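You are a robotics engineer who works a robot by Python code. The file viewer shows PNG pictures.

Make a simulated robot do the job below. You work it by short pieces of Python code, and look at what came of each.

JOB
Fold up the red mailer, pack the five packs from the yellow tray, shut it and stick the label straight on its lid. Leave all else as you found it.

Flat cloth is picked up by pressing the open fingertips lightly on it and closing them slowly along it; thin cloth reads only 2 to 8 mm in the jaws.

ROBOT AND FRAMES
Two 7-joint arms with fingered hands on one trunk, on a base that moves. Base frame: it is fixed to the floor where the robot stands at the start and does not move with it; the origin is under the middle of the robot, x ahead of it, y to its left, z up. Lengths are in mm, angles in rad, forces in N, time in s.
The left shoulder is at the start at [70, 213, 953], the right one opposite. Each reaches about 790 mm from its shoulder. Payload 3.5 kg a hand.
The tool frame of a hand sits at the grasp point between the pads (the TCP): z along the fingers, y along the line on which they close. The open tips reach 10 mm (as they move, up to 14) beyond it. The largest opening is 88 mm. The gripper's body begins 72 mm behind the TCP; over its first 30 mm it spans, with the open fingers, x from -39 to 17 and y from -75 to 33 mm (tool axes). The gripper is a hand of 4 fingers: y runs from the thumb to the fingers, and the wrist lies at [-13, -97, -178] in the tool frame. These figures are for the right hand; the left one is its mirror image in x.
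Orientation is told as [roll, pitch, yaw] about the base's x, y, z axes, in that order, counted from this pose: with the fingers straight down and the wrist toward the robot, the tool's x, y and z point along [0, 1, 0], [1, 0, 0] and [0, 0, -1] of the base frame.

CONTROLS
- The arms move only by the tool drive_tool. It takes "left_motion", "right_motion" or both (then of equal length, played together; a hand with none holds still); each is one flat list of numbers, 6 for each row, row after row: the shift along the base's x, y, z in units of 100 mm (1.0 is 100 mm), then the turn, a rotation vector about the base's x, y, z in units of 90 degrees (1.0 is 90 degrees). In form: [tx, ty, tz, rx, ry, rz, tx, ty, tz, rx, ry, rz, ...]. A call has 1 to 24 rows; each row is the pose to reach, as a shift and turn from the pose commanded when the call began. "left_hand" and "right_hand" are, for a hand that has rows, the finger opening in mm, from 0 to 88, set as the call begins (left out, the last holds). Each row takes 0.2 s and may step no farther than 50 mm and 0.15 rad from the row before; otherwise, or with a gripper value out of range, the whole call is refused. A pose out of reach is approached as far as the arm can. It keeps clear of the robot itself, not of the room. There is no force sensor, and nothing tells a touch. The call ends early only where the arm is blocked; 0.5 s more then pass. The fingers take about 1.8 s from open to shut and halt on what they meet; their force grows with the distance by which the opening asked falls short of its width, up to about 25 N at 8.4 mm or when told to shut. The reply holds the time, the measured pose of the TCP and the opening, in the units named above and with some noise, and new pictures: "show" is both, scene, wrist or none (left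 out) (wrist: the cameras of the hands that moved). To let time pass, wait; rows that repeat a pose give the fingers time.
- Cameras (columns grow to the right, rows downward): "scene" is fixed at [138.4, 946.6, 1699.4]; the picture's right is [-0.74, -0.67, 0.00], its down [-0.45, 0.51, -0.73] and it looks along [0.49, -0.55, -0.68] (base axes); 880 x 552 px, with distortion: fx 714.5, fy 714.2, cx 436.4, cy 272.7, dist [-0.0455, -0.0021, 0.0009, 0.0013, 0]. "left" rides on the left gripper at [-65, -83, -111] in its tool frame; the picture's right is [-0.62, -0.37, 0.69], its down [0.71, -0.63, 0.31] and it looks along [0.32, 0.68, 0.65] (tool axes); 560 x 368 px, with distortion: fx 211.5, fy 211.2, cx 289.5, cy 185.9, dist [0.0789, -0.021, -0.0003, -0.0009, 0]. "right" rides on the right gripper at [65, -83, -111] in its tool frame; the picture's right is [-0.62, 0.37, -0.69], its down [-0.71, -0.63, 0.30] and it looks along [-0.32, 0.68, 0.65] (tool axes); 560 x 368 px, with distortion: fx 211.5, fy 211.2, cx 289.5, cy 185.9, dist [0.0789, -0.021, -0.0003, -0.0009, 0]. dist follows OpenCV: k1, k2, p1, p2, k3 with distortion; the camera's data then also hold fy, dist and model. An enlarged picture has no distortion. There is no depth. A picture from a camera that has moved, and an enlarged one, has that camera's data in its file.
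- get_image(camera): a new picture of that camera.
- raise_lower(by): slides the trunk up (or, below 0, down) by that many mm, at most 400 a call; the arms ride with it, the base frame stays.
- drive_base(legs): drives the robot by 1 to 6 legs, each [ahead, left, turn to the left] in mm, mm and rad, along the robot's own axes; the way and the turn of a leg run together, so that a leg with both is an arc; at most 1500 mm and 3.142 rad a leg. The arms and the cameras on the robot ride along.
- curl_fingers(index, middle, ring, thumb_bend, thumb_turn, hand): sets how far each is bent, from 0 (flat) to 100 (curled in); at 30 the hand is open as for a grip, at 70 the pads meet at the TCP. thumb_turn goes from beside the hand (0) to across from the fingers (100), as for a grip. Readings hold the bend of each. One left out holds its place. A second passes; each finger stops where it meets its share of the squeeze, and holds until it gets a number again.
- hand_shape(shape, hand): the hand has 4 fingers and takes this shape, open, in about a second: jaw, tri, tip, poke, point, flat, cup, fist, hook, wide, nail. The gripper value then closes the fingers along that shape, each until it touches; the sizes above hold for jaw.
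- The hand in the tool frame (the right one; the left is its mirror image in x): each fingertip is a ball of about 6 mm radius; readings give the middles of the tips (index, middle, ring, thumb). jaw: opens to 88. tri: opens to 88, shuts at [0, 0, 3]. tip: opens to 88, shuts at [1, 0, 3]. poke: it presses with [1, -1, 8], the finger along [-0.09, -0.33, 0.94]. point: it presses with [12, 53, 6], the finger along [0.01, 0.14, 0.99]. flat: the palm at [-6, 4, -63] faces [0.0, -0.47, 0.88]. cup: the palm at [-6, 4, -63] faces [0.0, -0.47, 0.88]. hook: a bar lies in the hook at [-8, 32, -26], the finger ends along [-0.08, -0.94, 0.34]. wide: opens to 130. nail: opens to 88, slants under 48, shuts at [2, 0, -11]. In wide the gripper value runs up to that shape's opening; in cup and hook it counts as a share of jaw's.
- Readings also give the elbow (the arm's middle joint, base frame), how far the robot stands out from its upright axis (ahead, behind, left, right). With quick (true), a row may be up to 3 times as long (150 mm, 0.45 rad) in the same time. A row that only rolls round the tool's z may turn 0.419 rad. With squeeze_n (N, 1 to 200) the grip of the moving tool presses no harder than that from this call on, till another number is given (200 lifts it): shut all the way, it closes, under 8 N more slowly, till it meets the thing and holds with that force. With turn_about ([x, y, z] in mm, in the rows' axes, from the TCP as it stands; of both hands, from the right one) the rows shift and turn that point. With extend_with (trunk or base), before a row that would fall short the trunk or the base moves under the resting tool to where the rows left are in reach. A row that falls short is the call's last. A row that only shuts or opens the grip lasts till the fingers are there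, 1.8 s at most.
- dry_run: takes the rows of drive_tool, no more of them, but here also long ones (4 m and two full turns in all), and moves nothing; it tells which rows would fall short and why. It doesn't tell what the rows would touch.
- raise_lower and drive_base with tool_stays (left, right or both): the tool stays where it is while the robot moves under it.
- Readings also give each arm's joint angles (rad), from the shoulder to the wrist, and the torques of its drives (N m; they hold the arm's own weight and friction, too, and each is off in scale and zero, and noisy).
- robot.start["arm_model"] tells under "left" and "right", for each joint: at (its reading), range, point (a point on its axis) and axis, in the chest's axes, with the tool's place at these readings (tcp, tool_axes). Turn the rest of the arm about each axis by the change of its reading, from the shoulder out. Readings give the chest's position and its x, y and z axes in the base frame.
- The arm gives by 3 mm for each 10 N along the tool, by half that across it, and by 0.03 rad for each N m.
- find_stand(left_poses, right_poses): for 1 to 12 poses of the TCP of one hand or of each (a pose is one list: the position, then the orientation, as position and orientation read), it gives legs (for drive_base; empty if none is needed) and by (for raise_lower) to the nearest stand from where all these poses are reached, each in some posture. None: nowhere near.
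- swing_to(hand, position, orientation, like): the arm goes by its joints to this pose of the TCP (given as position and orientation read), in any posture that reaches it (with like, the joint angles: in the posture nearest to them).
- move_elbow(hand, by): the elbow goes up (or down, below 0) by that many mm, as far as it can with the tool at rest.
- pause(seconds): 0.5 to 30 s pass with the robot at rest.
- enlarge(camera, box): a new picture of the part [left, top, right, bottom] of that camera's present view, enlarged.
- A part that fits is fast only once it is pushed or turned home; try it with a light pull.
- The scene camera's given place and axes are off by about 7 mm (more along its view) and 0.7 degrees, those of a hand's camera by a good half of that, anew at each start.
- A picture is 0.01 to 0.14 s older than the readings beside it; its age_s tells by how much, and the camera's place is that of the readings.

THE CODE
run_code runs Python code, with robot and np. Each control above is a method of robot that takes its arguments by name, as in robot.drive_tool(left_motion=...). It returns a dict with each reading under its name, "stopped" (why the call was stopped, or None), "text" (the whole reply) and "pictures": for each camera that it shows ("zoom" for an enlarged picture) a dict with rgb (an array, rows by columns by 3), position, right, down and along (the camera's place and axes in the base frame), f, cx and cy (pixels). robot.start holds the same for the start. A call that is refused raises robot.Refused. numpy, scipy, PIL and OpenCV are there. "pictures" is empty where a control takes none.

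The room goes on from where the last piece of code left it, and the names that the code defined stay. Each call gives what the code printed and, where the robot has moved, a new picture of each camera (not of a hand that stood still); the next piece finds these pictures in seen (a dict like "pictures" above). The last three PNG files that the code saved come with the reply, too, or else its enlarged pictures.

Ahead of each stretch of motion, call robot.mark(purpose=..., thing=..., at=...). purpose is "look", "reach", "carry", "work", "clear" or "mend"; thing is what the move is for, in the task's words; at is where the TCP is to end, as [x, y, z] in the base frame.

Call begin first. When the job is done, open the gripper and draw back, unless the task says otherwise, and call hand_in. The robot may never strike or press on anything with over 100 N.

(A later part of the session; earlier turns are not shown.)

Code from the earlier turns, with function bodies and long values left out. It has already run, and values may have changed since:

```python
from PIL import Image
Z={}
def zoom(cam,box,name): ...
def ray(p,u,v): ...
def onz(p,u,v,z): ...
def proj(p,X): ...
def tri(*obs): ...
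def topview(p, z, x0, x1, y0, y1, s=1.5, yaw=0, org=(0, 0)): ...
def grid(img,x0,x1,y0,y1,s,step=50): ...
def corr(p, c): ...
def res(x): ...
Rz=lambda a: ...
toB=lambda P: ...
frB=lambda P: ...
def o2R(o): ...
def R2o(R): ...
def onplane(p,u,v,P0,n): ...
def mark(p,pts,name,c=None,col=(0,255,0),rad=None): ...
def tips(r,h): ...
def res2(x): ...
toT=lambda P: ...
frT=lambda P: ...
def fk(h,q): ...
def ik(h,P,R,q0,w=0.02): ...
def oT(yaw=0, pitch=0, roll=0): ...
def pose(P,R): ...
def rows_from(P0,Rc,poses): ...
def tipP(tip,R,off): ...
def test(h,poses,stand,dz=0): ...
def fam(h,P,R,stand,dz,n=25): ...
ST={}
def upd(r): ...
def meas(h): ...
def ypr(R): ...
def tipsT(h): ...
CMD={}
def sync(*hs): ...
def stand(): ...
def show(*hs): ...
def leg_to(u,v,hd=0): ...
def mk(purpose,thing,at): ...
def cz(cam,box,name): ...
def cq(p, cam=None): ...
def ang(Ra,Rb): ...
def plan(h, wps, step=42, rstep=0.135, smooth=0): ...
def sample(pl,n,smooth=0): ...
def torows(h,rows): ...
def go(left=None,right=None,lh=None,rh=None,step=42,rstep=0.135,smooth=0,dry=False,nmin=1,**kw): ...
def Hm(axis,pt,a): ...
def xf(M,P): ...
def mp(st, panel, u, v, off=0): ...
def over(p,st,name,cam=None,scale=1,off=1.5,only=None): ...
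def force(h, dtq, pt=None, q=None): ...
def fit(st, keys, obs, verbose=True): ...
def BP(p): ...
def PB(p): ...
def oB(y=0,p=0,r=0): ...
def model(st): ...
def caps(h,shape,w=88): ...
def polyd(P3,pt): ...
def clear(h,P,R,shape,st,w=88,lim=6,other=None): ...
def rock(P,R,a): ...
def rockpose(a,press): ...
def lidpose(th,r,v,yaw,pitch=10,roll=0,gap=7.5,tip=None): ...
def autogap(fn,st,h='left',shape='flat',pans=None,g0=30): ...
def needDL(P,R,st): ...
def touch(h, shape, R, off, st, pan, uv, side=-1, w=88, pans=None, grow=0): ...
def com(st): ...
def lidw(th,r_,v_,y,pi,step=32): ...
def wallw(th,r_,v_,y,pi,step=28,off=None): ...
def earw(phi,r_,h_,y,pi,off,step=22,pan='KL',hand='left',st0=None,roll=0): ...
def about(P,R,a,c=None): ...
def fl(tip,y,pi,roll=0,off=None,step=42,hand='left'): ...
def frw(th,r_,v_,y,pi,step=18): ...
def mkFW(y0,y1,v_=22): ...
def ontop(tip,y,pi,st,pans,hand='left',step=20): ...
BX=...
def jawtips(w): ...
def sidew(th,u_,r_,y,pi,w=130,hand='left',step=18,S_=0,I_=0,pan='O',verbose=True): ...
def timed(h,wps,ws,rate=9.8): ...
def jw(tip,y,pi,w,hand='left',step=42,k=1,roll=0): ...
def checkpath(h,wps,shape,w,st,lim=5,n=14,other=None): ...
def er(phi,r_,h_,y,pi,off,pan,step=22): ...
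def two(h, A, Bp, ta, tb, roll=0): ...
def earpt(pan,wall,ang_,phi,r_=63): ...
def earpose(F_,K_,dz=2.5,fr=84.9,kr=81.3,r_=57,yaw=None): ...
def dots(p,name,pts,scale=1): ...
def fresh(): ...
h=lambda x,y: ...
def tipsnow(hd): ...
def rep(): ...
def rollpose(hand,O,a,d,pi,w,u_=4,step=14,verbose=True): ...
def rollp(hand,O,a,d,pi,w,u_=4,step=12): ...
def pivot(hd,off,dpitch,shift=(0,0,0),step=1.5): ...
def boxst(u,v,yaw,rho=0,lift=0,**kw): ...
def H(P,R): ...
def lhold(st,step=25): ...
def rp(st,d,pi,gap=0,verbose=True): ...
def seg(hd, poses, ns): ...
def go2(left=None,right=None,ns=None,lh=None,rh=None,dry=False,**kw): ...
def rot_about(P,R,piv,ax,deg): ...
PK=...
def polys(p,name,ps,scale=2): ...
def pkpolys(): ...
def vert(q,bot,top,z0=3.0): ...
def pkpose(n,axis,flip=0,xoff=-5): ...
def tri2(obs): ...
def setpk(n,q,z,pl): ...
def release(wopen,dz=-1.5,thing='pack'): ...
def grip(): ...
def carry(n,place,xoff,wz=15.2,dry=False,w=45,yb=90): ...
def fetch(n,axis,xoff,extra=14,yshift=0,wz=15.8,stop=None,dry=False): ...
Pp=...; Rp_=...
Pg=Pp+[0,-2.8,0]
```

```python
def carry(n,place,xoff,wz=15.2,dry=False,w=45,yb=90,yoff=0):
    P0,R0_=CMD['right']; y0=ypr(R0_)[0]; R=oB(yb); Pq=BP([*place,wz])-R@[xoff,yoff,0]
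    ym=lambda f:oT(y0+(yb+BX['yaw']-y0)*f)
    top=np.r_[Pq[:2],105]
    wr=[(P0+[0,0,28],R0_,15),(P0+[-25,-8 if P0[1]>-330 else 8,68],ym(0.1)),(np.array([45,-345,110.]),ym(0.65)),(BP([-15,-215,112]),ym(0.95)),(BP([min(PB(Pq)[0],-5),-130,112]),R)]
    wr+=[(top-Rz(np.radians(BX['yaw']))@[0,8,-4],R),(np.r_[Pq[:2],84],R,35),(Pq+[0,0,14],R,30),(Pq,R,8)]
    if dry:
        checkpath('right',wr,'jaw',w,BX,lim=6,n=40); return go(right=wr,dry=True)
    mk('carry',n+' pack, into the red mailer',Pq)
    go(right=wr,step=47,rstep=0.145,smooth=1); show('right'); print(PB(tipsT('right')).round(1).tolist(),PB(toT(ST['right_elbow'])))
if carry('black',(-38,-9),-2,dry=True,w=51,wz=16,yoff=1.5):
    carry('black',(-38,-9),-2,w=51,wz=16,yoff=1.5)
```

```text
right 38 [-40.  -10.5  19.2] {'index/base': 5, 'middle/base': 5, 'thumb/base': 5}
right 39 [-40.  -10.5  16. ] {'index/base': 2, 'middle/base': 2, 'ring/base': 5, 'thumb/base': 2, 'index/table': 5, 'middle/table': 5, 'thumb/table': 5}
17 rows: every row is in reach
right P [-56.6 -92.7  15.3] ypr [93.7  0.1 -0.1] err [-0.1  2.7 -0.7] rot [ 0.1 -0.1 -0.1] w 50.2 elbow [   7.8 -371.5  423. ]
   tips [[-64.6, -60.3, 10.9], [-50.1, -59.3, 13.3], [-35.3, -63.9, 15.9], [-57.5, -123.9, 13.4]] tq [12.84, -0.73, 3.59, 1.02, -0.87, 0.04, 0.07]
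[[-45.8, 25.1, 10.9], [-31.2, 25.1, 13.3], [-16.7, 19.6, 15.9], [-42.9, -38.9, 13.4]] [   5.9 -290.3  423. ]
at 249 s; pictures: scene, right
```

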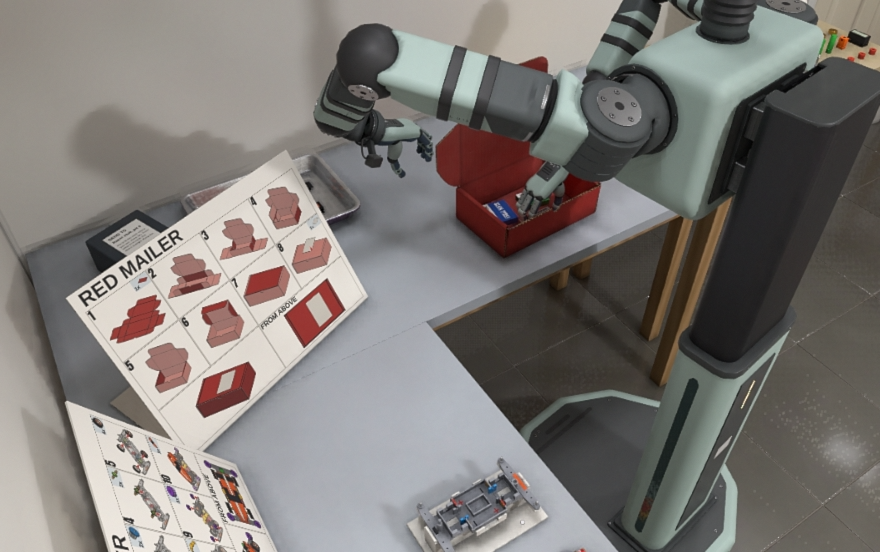

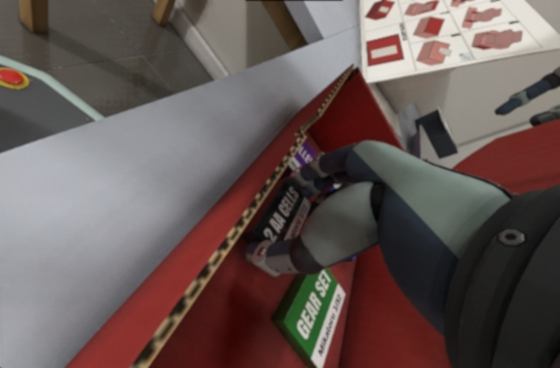

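```python
release(60,dz=0,thing='black pack')
PK['orange']=([(a-1.5,b) for a,b in PK['orange'][0]],21)
if fetch('orange',94,-6,extra=16,wz=17,dry=True):
    Pp,Rp_,g=fetch('orange',94,-6,extra=16,wz=17); grip(); p=cz('right',[170,130,360,320],'za')
```

```text
orange centre [ 179.7 -381.6] yaw 94.2 grip 25.9 other 50.2
13 rows: every row is in reach
orange centre [ 179.7 -381.6] yaw 94.2 grip 25.9 other 50.2
right P [ 174.8 -382.    16.5] ypr [94.4 -0.1 -0.1] err [ 1.1  0.1 -0.5] rot [-0.1 -0.1  0.2] w 40.4 elbow [ -29.6 -464.7  392.1]
   tips [[168.0, -356.6, 12.6], [182.2, -354.4, 13.7], [195.5, -353.0, 16.1], [176.5, -408.6, 13.0]] tq [15.6, 0.19, 2.32, -3.19, -0.53, -0.18, 0.11]
w 18.3 [[5.1, 12.8, 3.9], [-9.6, 14.0, 2.4], [-24.0, 11.4, 1.4], [0.8, -20.3, 2.8]]
at 257 s; pictures: scene, right, za.png
```

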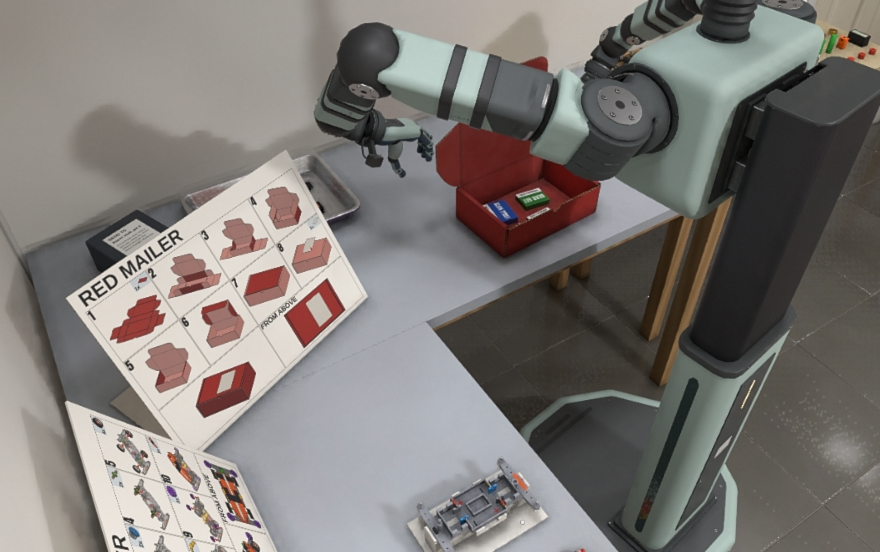

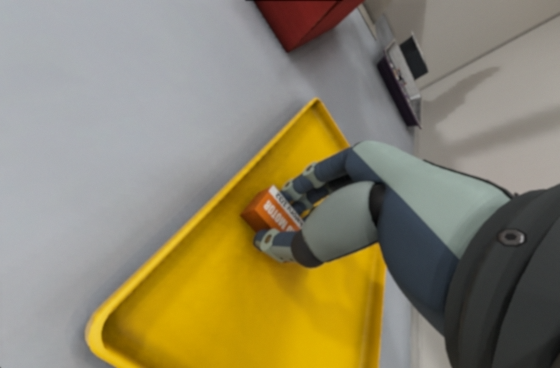

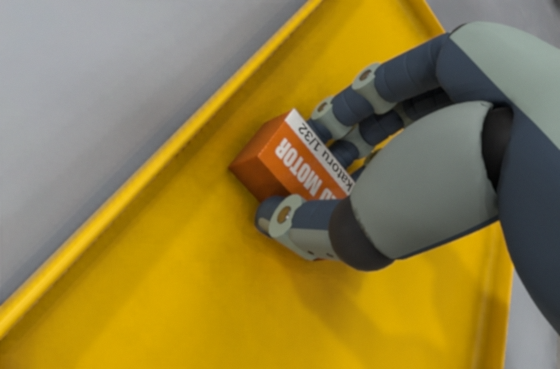

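```python
if carry('orange',(-35,-75),-5,dry=True,w=26,wz=16.5,yoff=-3.7):
    carry('orange',(-35,-75),-5,w=26,wz=16.5,yoff=-3.7)
```

```text
right 34 [-40.  -71.3  34.7] {'thumb/IR': 6, 'thenar/IR': 5}
right 35 [-40.  -71.3  28.6] {'thumb/IR': 6, 'thenar/IR': 5}
right 36 [-40.  -71.3  25.6] {'thumb/IR': 6, 'thenar/IR': 5}
right 37 [-40.  -71.3  22.5] {'thumb/IR': 6, 'thenar/IR': 5}
right 38 [-40.  -71.3  19.5] {'index/base': 6, 'middle/base': 5, 'thumb/base': 5, 'thumb/IR': 6, 'thenar/IR': 5}
right 39 [-40.  -71.3  16.5] {'index/base': 3, 'middle/base': 2, 'thumb/base': 2, 'thumb/IR': 6, 'thenar/IR': 5, 'index/table': 6, 'middle/table': 5, 'thumb/table': 5}
16 rows: every row is in reach
right P [ -53.3 -155.1   16.2] ypr [93.6 -0.1  0.1] err [-0.9  1.  -0.3] rot [-0.1  0.  -0.2] w 18.5 elbow [ -11.5 -431.5  430.5]
   tips [[-59.3, -142.6, 12.3], [-44.7, -140.5, 13.8], [-31.6, -142.1, 15.2], [-51.9, -174.7, 14.3]] tq [12.5, -0.74, 3.63, 0.99, -0.9, -0.09, 0.09]
[[-45.9, -57.4, 12.3], [-31.2, -56.2, 13.8], [-18.3, -58.7, 15.2], [-40.6, -89.9, 14.3]] [ -17.3 -348.9  430.5]
at 261 s; pictures: scene, right
```

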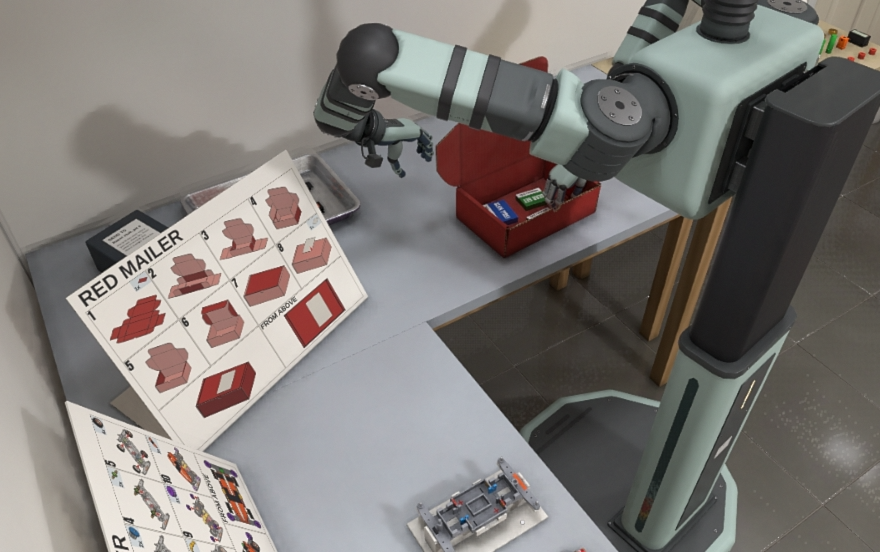

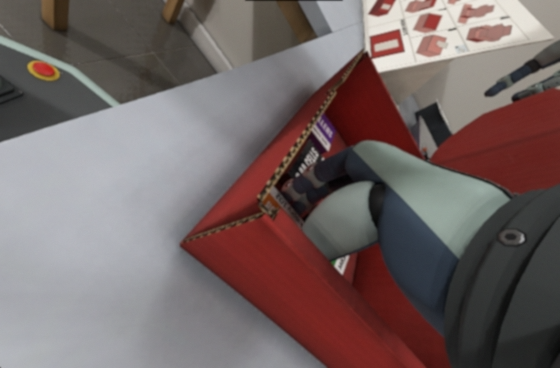

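```python
r=robot.get_image(camera='left'); p=r['pictures']['left']; p['cam']='left'; Z['l']=p
p=cz('left',[150,50,400,230],'zl'); over(p,BX,'zl_o',scale=2,off=0,only=('D','DL','DR','T','K'))
s=cz('scene',[410,100,530,200],'zs'); over(s,BX,'zs_o',scale=1,off=0,only=('D','DL','DR','T','K'))
Image.open('zl_o.png').save('v1.png')
def flap(hand,beta,th,r_,s_,y,pi,w=44,gap=0,verbose=True,finger=0,step=12):
    n='L' if hand=='left' else 'R'; sg=1 if hand=='left' else -1
    st=dict(BX,D=th+90-BX['K']); st['D'+n]=beta; R=oB(-y*sg,pi); off=jawtips(w)[finger]*[sg,1,1]
    P,b=touch(hand,'jaw',R,off,st,'D'+n,(152+s_,sg*(108+r_)),w=w,pans=('D'+n,))
    P=P-model(st)['D'+n][0][:3,2]*gap
    if verbose: print(beta,th,b[1],round(b[0],1),'TCP',PB(P).round(0),'tip',PB(P+R@off).round(0),clear(hand,P,R,'jaw',st,w=w,lim=6))
    return (P,R,step)
FLp=[flap('left',7,-3,54,80,90,15,gap=4),flap('left',25,2,52,80,88,15),flap('left',50,5,49,80,82,17),flap('left',75,3,46,80,74,19),flap('left',102,-2,44,80,65,21)]
```

```text
7 -3 index 12.7 TCP [ 96. 192. 153.] tip [ 91. 164. 156.] {'index/DL': 4}
25 2 index 9.5 TCP [ 65. 187. 153.] tip [ 61. 159. 156.] {'index/DL': 0}
50 5 index 7.5 TCP [ 39. 174. 149.] tip [ 38. 145. 153.] {'index/DL': 0}
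75 3 index 7.5 TCP [ 28. 155. 149.] tip [ 30. 127. 154.] {'index/DL': 0}
102 -2 index 7.5 TCP [ 28. 133. 152.] tip [ 35. 106. 158.] {'index/DL': 0, 'middle/DL': 3}
at 261 s; pictures: zs.png, zs_o.png, v1.png
```

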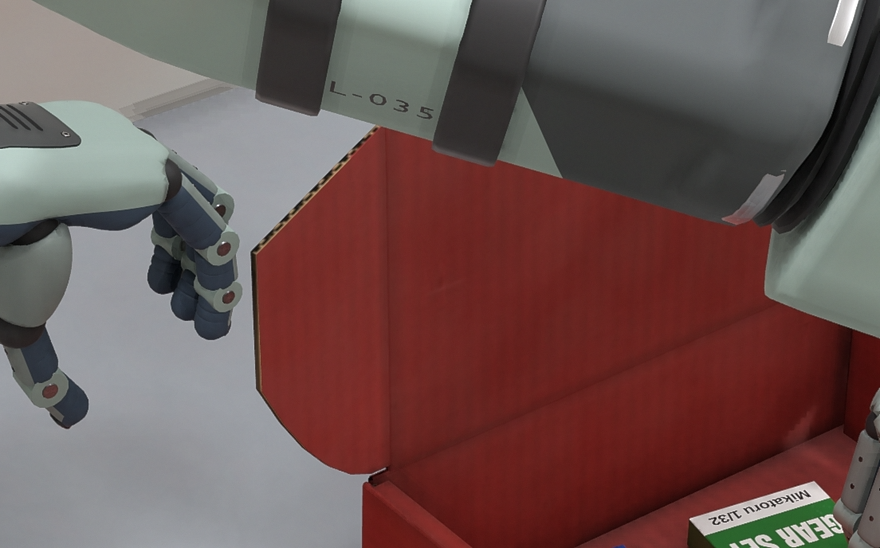

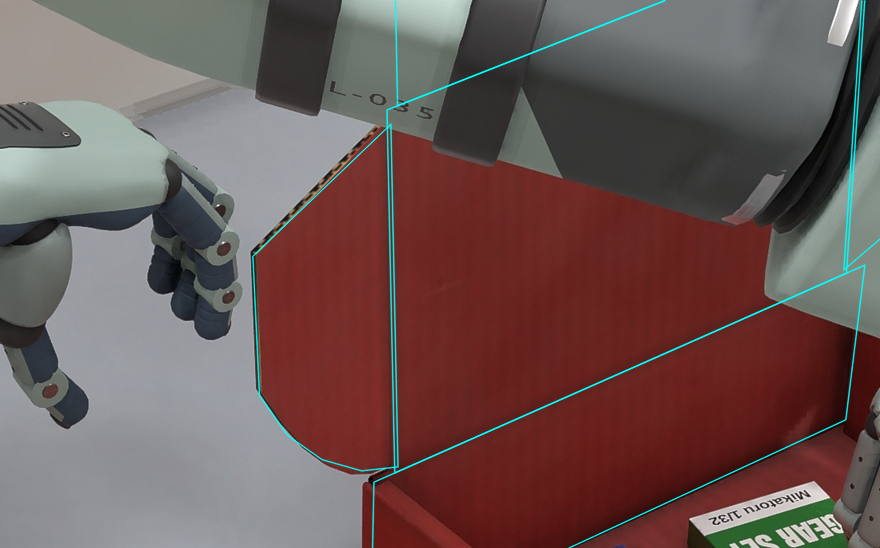

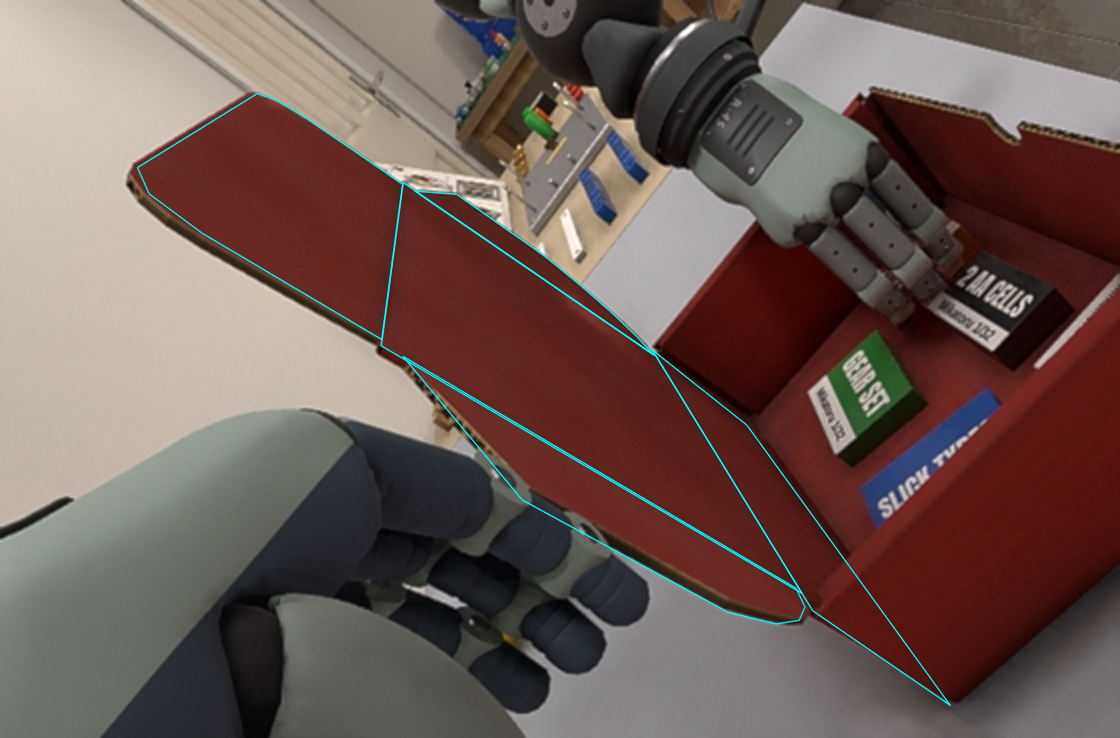

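```python
def flap(hand,beta,th,r_,s_,y,pi,ro=0,w=44,gap=0,verbose=True,finger=0,step=12):
    n='L' if hand=='left' else 'R'; sg=1 if hand=='left' else -1
    st=dict(BX,D=th+90-BX['K']); st['D'+n]=beta; R=oB(-y*sg,pi,-ro*sg); off=jawtips(w)[finger]*[sg,1,1]
    P,b=touch(hand,'jaw',R,off,st,'D'+n,(152+s_,sg*(108+r_)),w=w,pans=('D'+n,))
    P=P-model(st)['D'+n][0][:3,2]*gap
    if verbose: print(beta,th,b[1],round(b[0],1),'TCP',PB(P).round(0),'tip',PB(P+R@off).round(0),clear(hand,P,R,'jaw',st,w=w,lim=6))
    return (P,R,step)
FLp=[flap('left',7,-3,53,80,90,15,8,gap=5),flap('left',25,2,52,80,88,15,5),flap('left',50,5,49,80,82,17),flap('left',75,3,46,80,74,19),flap('left',102,-2,44,80,65,21)]
def Bv(d): return Rz(np.radians(BX['yaw']))@np.array(d,float)
Pe,Re,_=FLp[0]; P0,R0_=CMD['right']; Pl,Rl=CMD['left']
def holder(hand,u_,w):
    sg=1 if hand=='left' else -1; R=oB(-90*sg,0); return tipP(BP([u_,sg*116.8,83.3]),R,jawtips(w)[1]*[sg,1,1]),R
Ph,Rh=holder('right',-12,36); print(PB(Ph))
Rr_=[(P0,R0_),(P0+[0,0,2],R0_),(P0+[0,0,22],R0_),(P0+[0,0,84],R0_),(Ph+[0,0,12],Rh),(Ph+[0,0,-8],Rh)]
L=[(Pl,Rl),(Pl,Rl),(Pl,Rl),(Pe+Bv([0,27,6]),Re),(Pe,Re),(Pe,Re)]
ns=[1,1,1,2,3,3]
if go2(L,Rr_,ns,dry=True) and go(left=[(Pe+Bv([0,27,6]),Re)]+FLp,dry=True):
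    mk('clear','orange pack; then the right wall of the red mailer is held',Ph)
    go2(L,Rr_,ns,rh=36); show(); print(PB(tipsT('right')).round(1),PB(tipsT('left')).round(1))
```

```text
7 -3 index 8.3 TCP [ 94. 190. 152.] tip [ 88. 162. 156.] {'index/DL': 5}
25 2 index 7.5 TCP [ 64. 187. 152.] tip [ 59. 158. 156.] {'index/DL': 0}
50 5 index 7.5 TCP [ 39. 174. 149.] tip [ 38. 145. 153.] {'index/DL': 0}
75 3 index 7.5 TCP [ 28. 155. 149.] tip [ 30. 127. 154.] {'index/DL': 0}
102 -2 index 7.5 TCP [ 28. 133. 152.] tip [ 35. 106. 158.] {'index/DL': 0, 'middle/DL': 3}
[ -20.7 -140.8   88.1]
11 rows: every row is in reach
12 rows: every row is in reach
left P [ 62.4 115.5 151.9] ypr [-86.2  14.9  -8.1] err [-1.1  1.8 -0.2] rot [ 0.1  0.1 -0. ] w 43.9 elbow [-135.6  289.2  482.2]
   tips [[59.3, 88.6, 156.8], [72.5, 87.9, 155.3], [87.0, 89.2, 155.5], [60.3, 141.6, 142.4]] tq [12.85, -1.35, 3.96, -2.28, -0.54, -0.19, 0.04]
right P [ -29.  -221.2   84. ] ypr [93.8  0.8 -0.2] err [-0.4  2.9  3.9] rot [ 0.8 -0.1 -0. ] w 36.7 elbow [ -53.6 -502.3  493.8]
   tips [[-35.8, -197.4, 82.2], [-21.5, -198.3, 81.6], [-6.8, -195.8, 84.4], [-26.8, -246.5, 81.6]] tq [8.96, -2.84, 0.76, -0.37, 0.72, 0.31, 0.1]
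[[ -26.1 -113.6   82.2]
 [ -11.9 -115.4   81.6]
 [   2.9 -114.    84.4]
 [ -20.3 -163.2   81.6]] [[ 87.8 165.5 156.8]
 [100.9 163.8 155.3]
 [115.5 164.2 155.5]
 [ 92.3 218.3 142.4]]
at 265 s; pictures: scene, right, left
```

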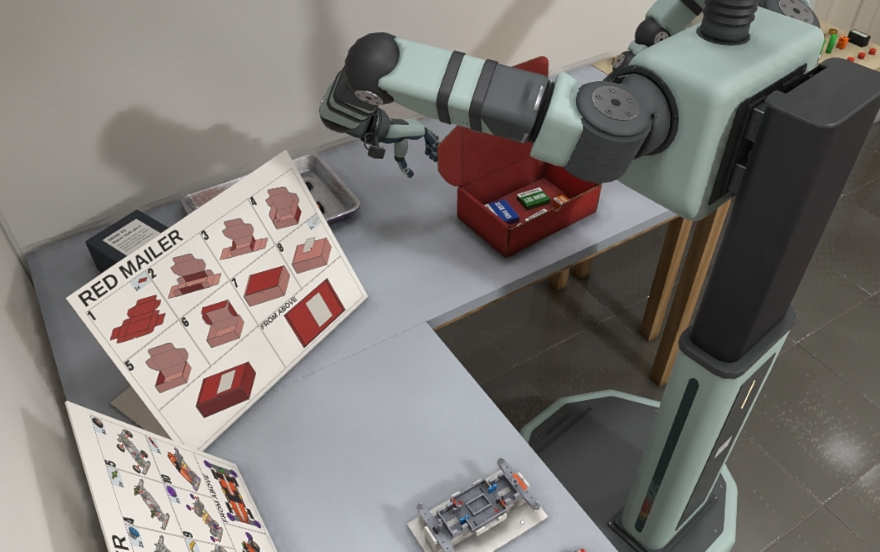

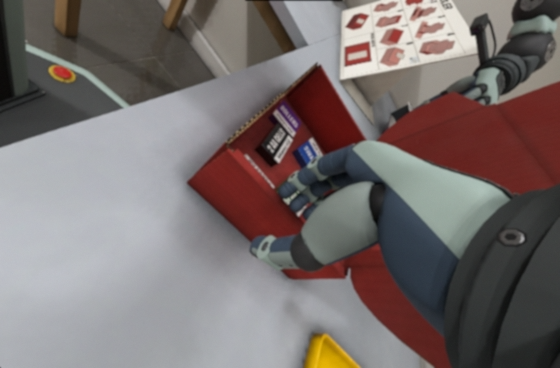

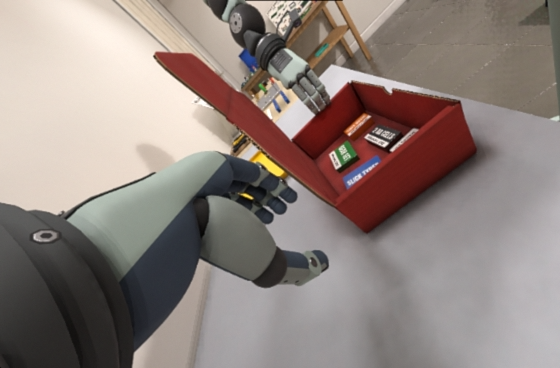

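```python
Pr,Rr=CMD['right']; Pr2=(Pr+Bv([0,-0.5,-2.5]),Rr)
mk('work','left dust flap of the lid, creased',FLp[-1][0])
go2([(FLp[0][0]+Bv([-4,-2,0]),FLp[0][1])]+FLp[1:],[Pr2]*5,[1,3,3,2,2]); show('left'); print(PB(tipsT('left')).round(1))
stn=dict(BX,DL=100,D=-2)
s=cz('scene',[420,90,620,270],'zs'); over(s,stn,'zs_o',off=0,only=('D','DL','DR','T','K','base','F'))
p=cz('right',[280,20,560,200],'zr'); over(p,stn,'zr_o',scale=2,off=0,only=('D','DL','DR','T','K','base','F')); Image.open('zs_o.png').save('v1.png')
```

```text
left P [  0.7  53.1 151.7] ypr [-61.3  20.9  -0.1] err [-1.2  0.4 -0.1] rot [ 0.1  0.1 -0.1] w 44.0 elbow [-201.   333.9  500.6]
   tips [[9.5, 26.7, 158.8], [21.4, 33.4, 159.1], [33.5, 41.3, 161.2], [-11.0, 75.6, 139.3]] tq [8.88, -2.33, 4.2, -0.17, -0.78, -0.14, 0.05]
[[ 34.  107.  158.8]
 [ 46.3 112.8 159.1]
 [ 58.9 119.9 161.2]
 [ 16.7 157.1 139.3]]
at 269 s; pictures: scene, right, left, zr.png, zr_o.png, v1.png
```

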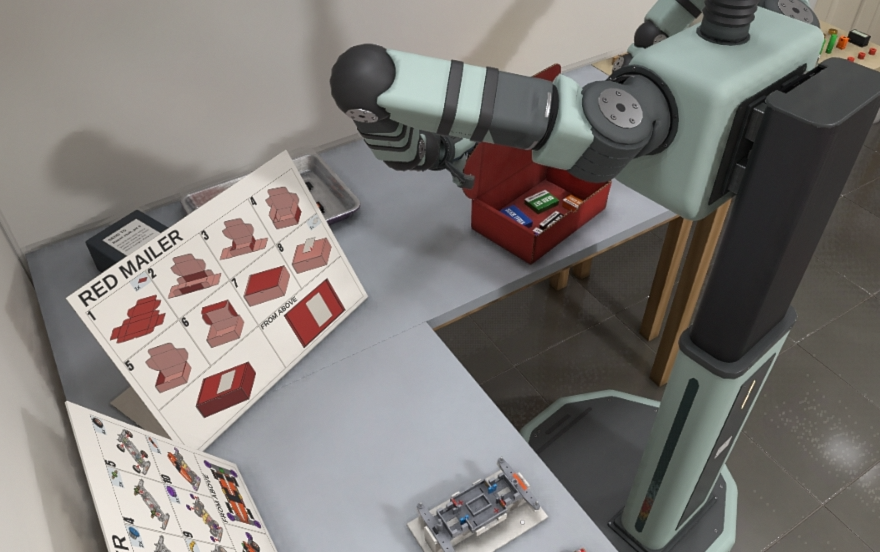

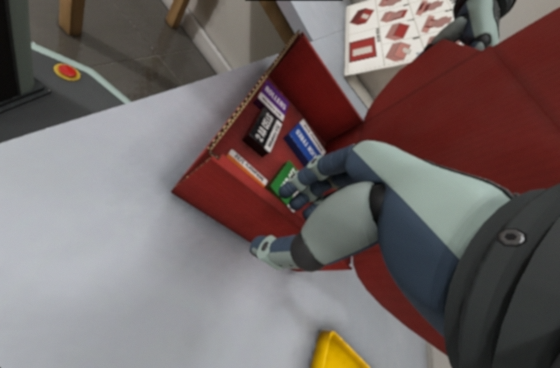

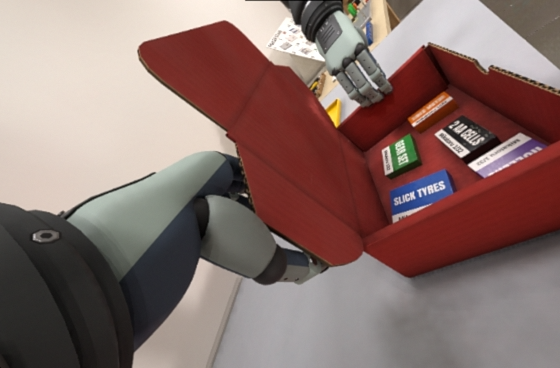

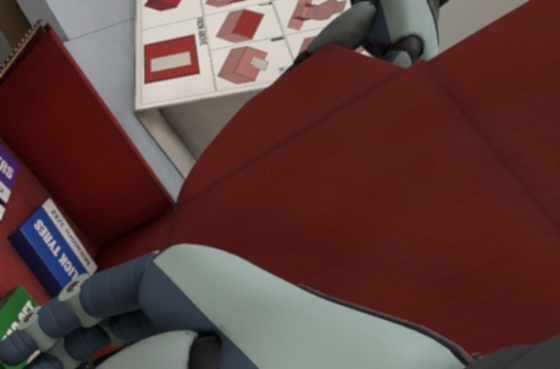

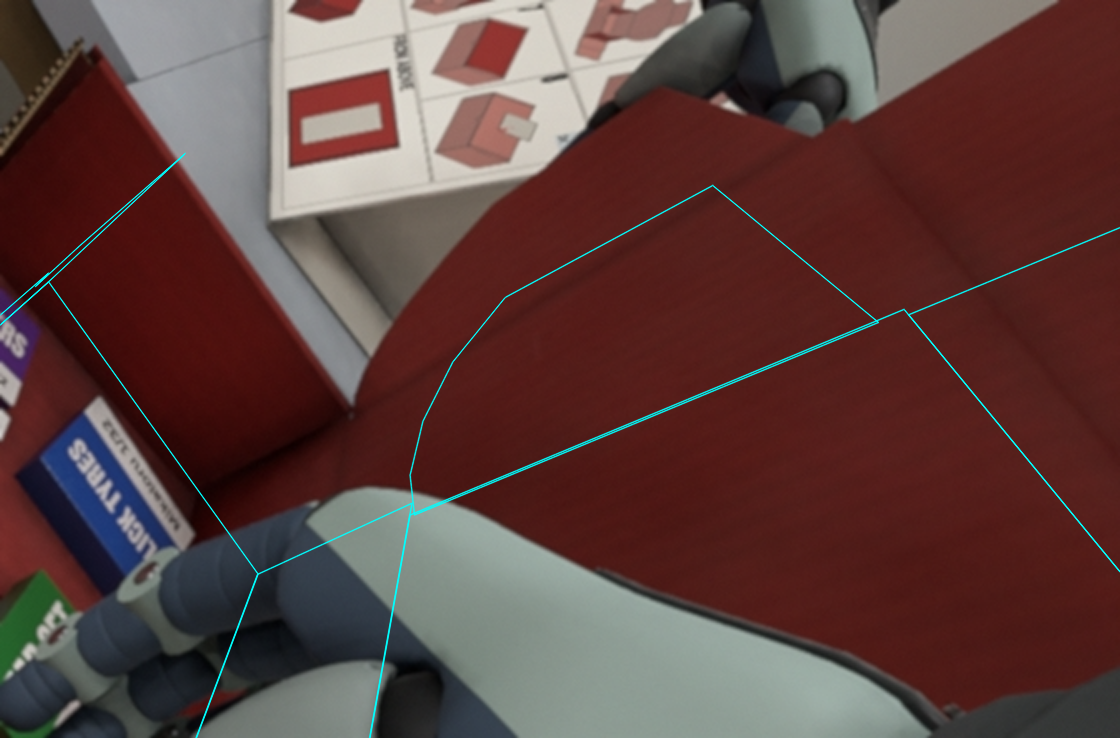

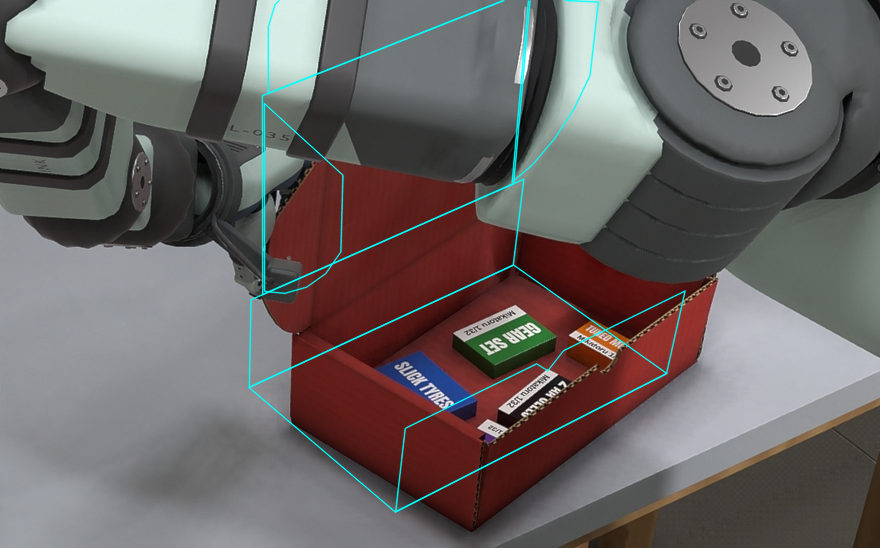

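```python
s=Z['zs']; zr=Z['zr']
r=robot.get_image(camera='left'); L_=r['pictures']['left']; L_['cam']='left'; Z['l']=L_
obs=[(s,'base',(-78,119.3,0),(474,530)),(s,'base',(78,119.3,-1.5),(292,425)),(s,'F',(-149.3,119,0),(487,443)),(s,'base',(-78,-119.3,-1.5),(697,364)),(s,'F',(-138,0,0),(603,371)),(s,'F',(-149.3,-119,0),(715,280)),
(s,'DL',(215,173,0),(267,282)),(s,'DL',(270.5,173,0),(267,229)),
(zr,'DL',(270.5,173,0),h(665,87)),(zr,'DL',(215,173,0),h(492,207)),(zr,'D',(300,109.5,0),h(850,122)),(zr,'DL',(154,108,0),h(354,412)),(zr,'F',(-149.3,119,0),h(80,42)),
(L_,'base',(78,119.3,-1.5),(410,276)),(L_,'D',(300,109.5,0),(227,135)),(L_,'DL',(270.5,173,0),(254,213)),(L_,'DL',(154,108,0),(364,243)),(L_,'F',(-138,0,0),(487,71)),(L_,'F',(-149.3,-119,0),(428,44)),(L_,'D',(300,-109.5,0),(272,64))]
S8=fit(dict(BX,yaw=16,DL=20),['u','v','yaw','D','DL'],obs)
over(L_,S8,'l_o',scale=2,off=0,only=('D','DL','DR','T','K','base','F'))
old=dict(BX); BX.update(S8); print(PB(tipsT('right')).round(1),PB(tipsT('left')).round(1)); show('right')
print(clear('left',*meas('left'),'jaw',BX,w=44,lim=10),clear('right',*meas('right'),'jaw',BX,w=36,lim=10))
Mi=np.linalg.inv(model(BX)['DL'][0]); print(xf(Mi,tipsT('left')).round(1))
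```

```text
{'u': -41.3, 'v': -98.3, 'yaw': 14.0, 'F': 87.5, 'K': 90.7, 'D': 3.3, 'DL': 11.5, 'roll': 0, 'KL': 90, 'T': 0.0, 'tilt': 0, 'FL': 90, 'OL': 90, 'SL': 90, 'IL': 90, 'FR': 90, 'KR': 90, 'OR': 90, 'SR': 90, 'IR': 90, 'DR': 0.3, 'w': 0} 
res mm [[2.0, 0.9], [1.1, -1.1], [2.4, 2.5], [-0.4, -1.0], [1.9, 1.0], [1.1, -1.2], [-2.6, 12.3], [1.0, -0.0], [-3.2, 2.2], [-1.6, 2.0], [-3.0, 1.4], [0.4, 4.6], [-1.0, 1.0], [0.3, 3.2], [-1.4, 0.4], [0.6, 4.4], [-5.9, -6.8], [2.1, 1.8], [0.1, -0.3], [-3.9, -2.0]]
[[ -18.3 -100.9   73. ]
 [  -4.8 -104.2   71. ]
 [  10.2 -106.3   75.1]
 [ -21.4 -150.8   73.1]] [[ 79.6 109.  158.8]
 [ 92.7 112.6 159.1]
 [106.4 117.3 161.2]
 [ 71.4 161.4 139.3]]
right P [ -27.8 -224.4   75.1] ypr [93.8  0.1  0.1] err [ 0.7  0.2 -2.5] rot [0.1 0.1 0. ] w 37.0 elbow [ -50.7 -499.1  490.8]
   tips [[-34.6, -200.6, 73.0], [-20.7, -200.5, 71.0], [-5.7, -199.0, 75.1], [-25.6, -249.7, 73.1]] tq [11.52, -3.48, 3.7, 0.23, -0.83, -0.12, 0.1]
{'index/D': -1, 'index/DL': -1, 'thumb/DL': 0, 'thenar/DL': -2, 'palm/DL': 3} {'index/FR': 9, 'middle/FR': 9, 'middle/OR': 8, 'ring/OR': 6, 'index/SR': 6, 'middle/SR': 4, 'ring/SR': 0, 'index/IR': 4, 'middle/IR': 1, 'ring/IR': -1}
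[[234.2 107.4  -6. ]
 [233.5 108.2 -19.5]
 [234.7 110.1 -34. ]
 [215.3 160.6  -7.1]]
at 269 s; pictures: l_o.png
```

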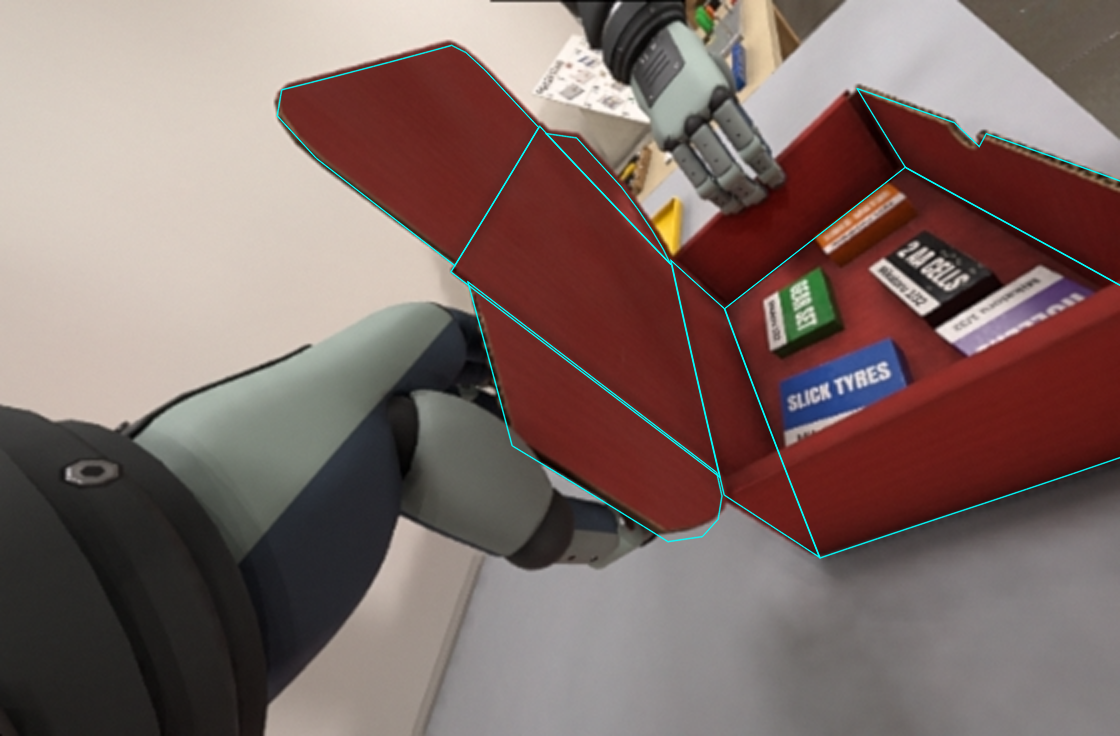

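```python
BX.update(u=-40.5,v=-98.5,yaw=14.0,D=1,DL=9)
FLp=[flap('left',9,1,52,80,90,15,8,gap=6),flap('left',27,5,52,80,88,15,5),flap('left',50,7,49,80,82,17),flap('left',75,5,46,80,74,19),flap('left',102,-1,44,80,65,21)]
Pl,Rl=CMD['left']; Pe,Re,_=FLp[0]; Rw=oB(90,0)
L=[(Pl+Bv([10,3,0]),Rl),(Pe+Bv([3,-12,0]),oB(-86,16,-6)),(Pe,Re)]
Rr_=[(BP([-12,-119,72]),Rw),(BP([-10,-117,52]),Rw),(BP([-10,-117,42]),Rw)]
if go2(L,Rr_,[2,3,2],dry=True):
    mk('mend','right wall of the red mailer, gripped to hold the box',Rr_[-1][0])
    go2(L,Rr_,[2,3,2])
    go2(right=[Rr_[-1]],ns=[6],rh=0,squeeze_n=200)
    go(right=[(Rr_[-1][0]-[0,0,7],Rw,4)]); show(); print(PB(tipsT('right')).round(1),PB(tipsT('left')).round(1))
    r=robot.get_image(camera='left'); L_=r['pictures']['left']; L_['cam']='left'; Z['l']=L_; over(L_,BX,'l_o',scale=2,off=0,only=('D','DL','DR','T','K','base','F'))
```

```text
9 1 index 7.5 TCP [ 86. 189. 153.] tip [ 81. 161. 156.] {'index/DL': 6}
27 5 index 7.5 TCP [ 58. 186. 151.] tip [ 53. 158. 155.] {'index/DL': 0}
50 7 index 7.5 TCP [ 36. 174. 148.] tip [ 35. 145. 152.] {'index/DL': 0}
75 5 index 7.5 TCP [ 25. 155. 147.] tip [ 28. 127. 152.] {'index/DL': 0}
102 -1 index 7.5 TCP [ 27. 133. 151.] tip [ 34. 106. 157.] {'index/DL': 0, 'middle/DL': 3}
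7 rows: every row is in reach
left P [ -3.4 105.9 152.8] ypr [-76.   14.7  -7.9] err [-1.  -0.4  0.2] rot [ 0.3 -0.   0. ] w 43.5 elbow [-179.2  317.3  519.3]
   tips [[-1.8, 77.6, 157.6], [11.4, 80.5, 156.1], [25.4, 84.4, 156.4], [-10.1, 131.8, 142.5]] tq [9.75, -2.73, 4.17, -1.77, -0.69, -0.37, 0.07]
right P [ -20.5 -213.8   40.7] ypr [104.    0.2   0. ] err [1.4 0.6 5.7] rot [0.2 0.1 0. ] w 3.3 elbow [ -25.4 -465.8  462. ]
   tips [[-26.5, -210.2, 37.8], [-13.5, -206.1, 38.5], [0.6, -202.2, 40.2], [-18.4, -223.3, 39.7]] tq [8.07, -2.66, 0.8, -1.0, 0.19, 0.57, 0.06]
[[ -13.4 -111.7   37.8]
 [   0.2 -110.9   38.5]
 [  14.8 -110.5   40.2]
 [  -8.7 -126.5   39.7]] [[ 80.1 161.5 157.6]
 [ 93.6 161.1 156.1]
 [108.2 161.5 156.4]
 [ 85.2 216.1 142.5]]
at 274 s; pictures: scene, right, left, l_o.png
```

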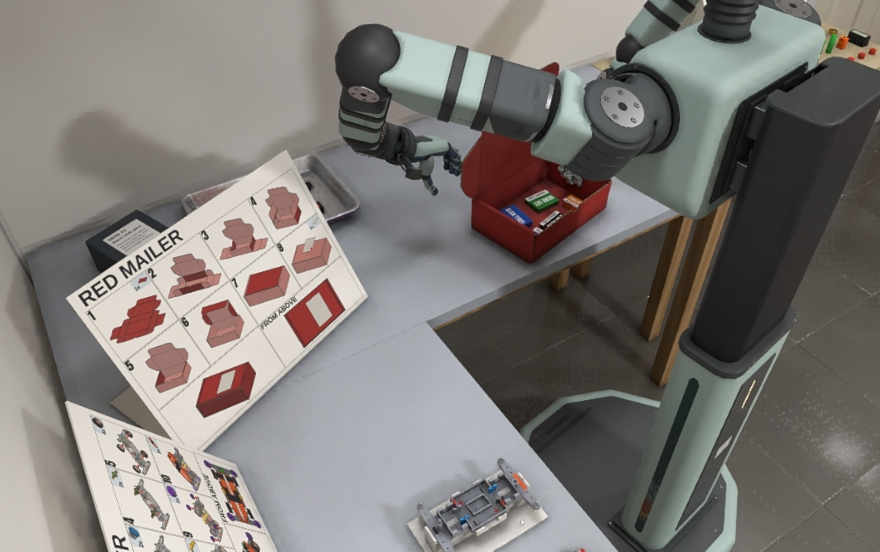

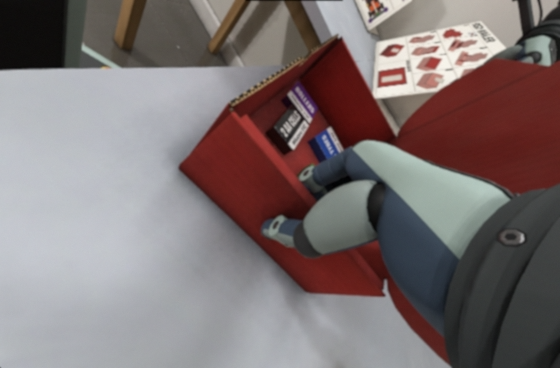

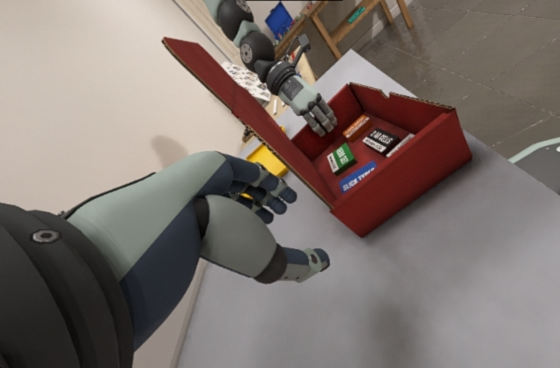

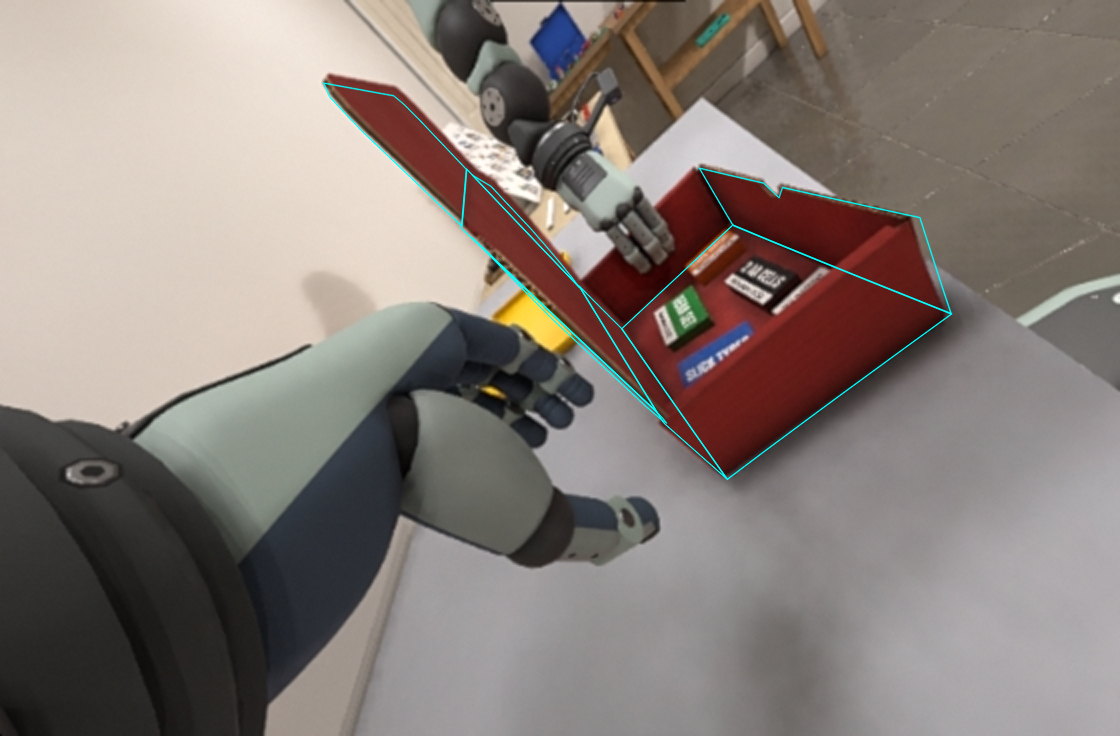

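```python
BX['v']-=1; BX['u']-=0.5
FLp=[flap('left',9,2,52,80,90,15,8,verbose=False),flap('left',27,5,52,80,88,15,5,verbose=False),flap('left',50,7,49,80,82,17,verbose=False),flap('left',75,5,46,80,74,19,verbose=False),flap('left',102,-1,44,80,65,21,verbose=False)]
mk('work','left dust flap of the lid, creased',FLp[-1][0])
go2(FLp[:3],ns=[1,3,3]); show('left'); print(PB(tipsT('left')).round(1))
stn=dict(BX,DL=50,D=6)
r=robot.get_image(camera='left'); L_=r['pictures']['left']; L_['cam']='left'; Z['l']=L_; over(L_,stn,'l_o',scale=2,off=0,only=('D','DL','DR','T','K','base','F'))
```

```text
left P [-50.2  78.8 147.6] ypr [-67.8  16.8  -0.1] err [-2.   1.1 -0.1] rot [0.1 0.2 0.2] w 42.7 elbow [-221.6  344.7  522.5]
   tips [[-44.0, 51.8, 151.0], [-31.6, 56.4, 153.0], [-18.7, 62.8, 155.2], [-60.0, 103.3, 136.3]] tq [7.14, -2.8, 3.88, 1.1, -0.9, -0.68, -0.01]
[[ 33.7 147.6 151. ]
 [ 46.8 149.  153. ]
 [ 60.9 152.1 155.2]
 [ 30.6 201.3 136.3]]
at 276 s; pictures: scene, left, l_o.png
```

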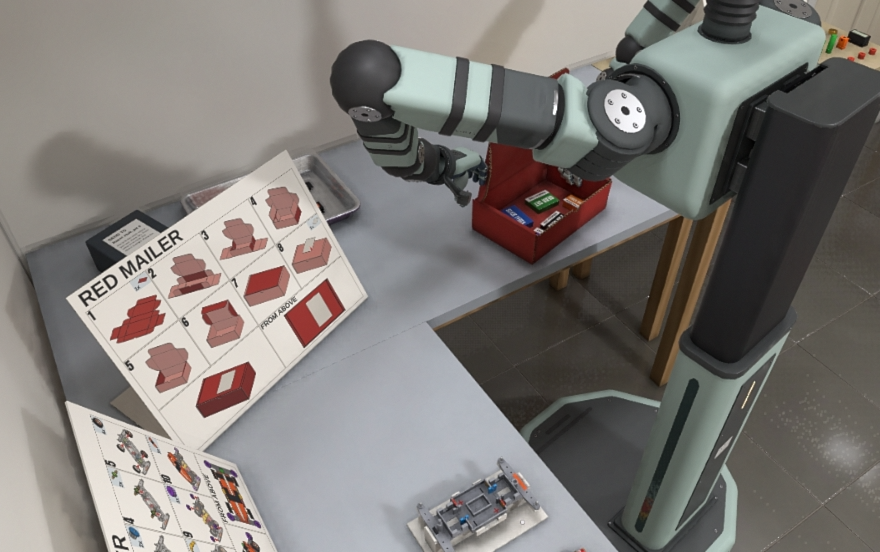

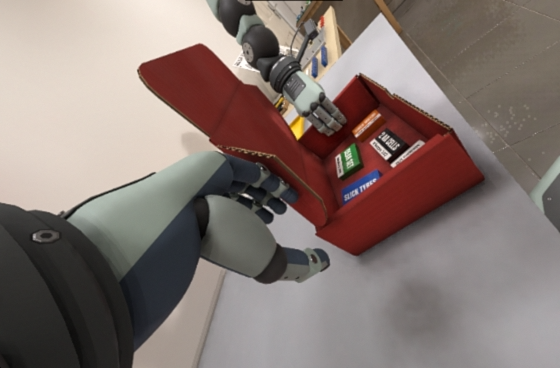

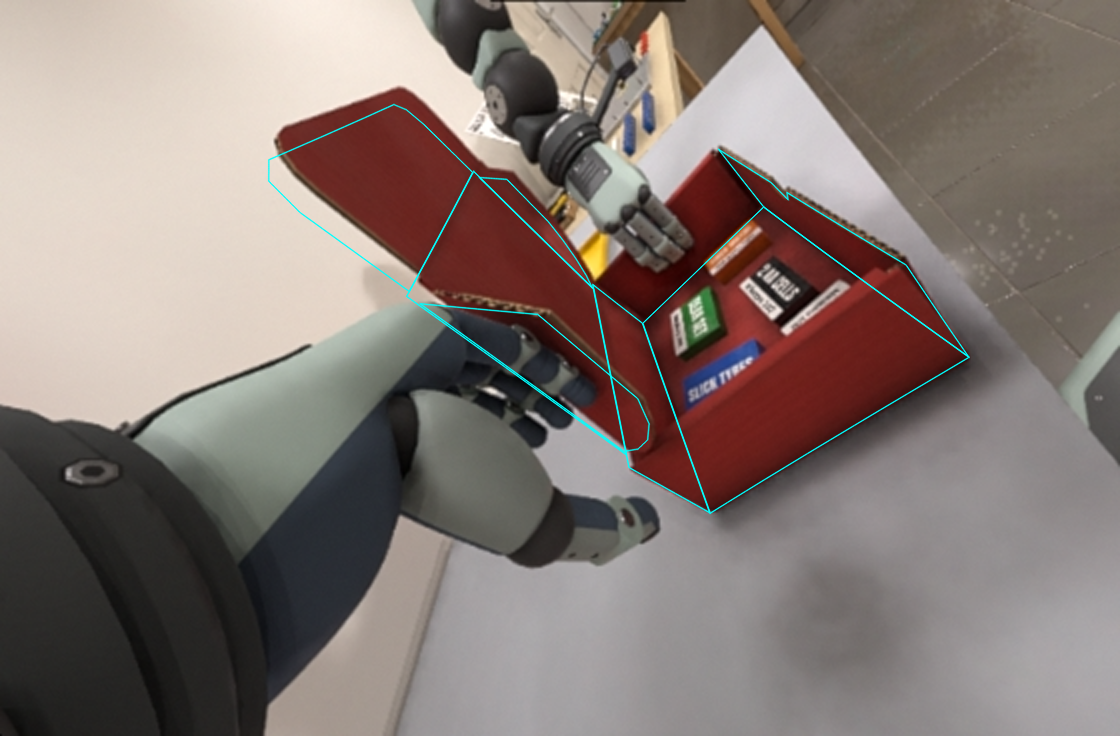

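```python
FLp[-1]=flap('left',106,-1,44,79,65,21,verbose=False)
go2(FLp[3:],ns=[2,3]); show('left'); print(PB(tipsT('left')).round(1))
stn=dict(BX,DL=102,D=0)
r=robot.get_image(camera='left'); L_=r['pictures']['left']; L_['cam']='left'; Z['l']=L_; over(L_,stn,'l_o',scale=2,off=0,only=('D','DL','DR','T','K','base','F'))
p=cz('right',[280,20,560,200],'zr'); over(p,stn,'zr_o',scale=2,off=0,only=('D','DL','DR','T','K','base','F'))
```

```text
left P [-48.5  32.4 151. ] ypr [-50.7  21.2  -0.1] err [-2.1 -1.1  0.9] rot [-0.2 -0.1  0.2] w 43.7 elbow [-215.4  349.   487.3]
   tips [[-33.9, 6.8, 158.4], [-24.4, 19.0, 158.1], [-14.1, 26.8, 160.7], [-64.4, 52.2, 137.7]] tq [7.51, -2.77, 3.97, 1.3, -0.82, -0.81, 0.05]
[[ 32.6 101.5 158.4]
 [ 44.8 110.9 158.1]
 [ 56.6 116.  160.7]
 [ 14.  152.8 137.7]]
at 277 s; pictures: scene, left, l_o.png, zr.png, zr_o.png
```

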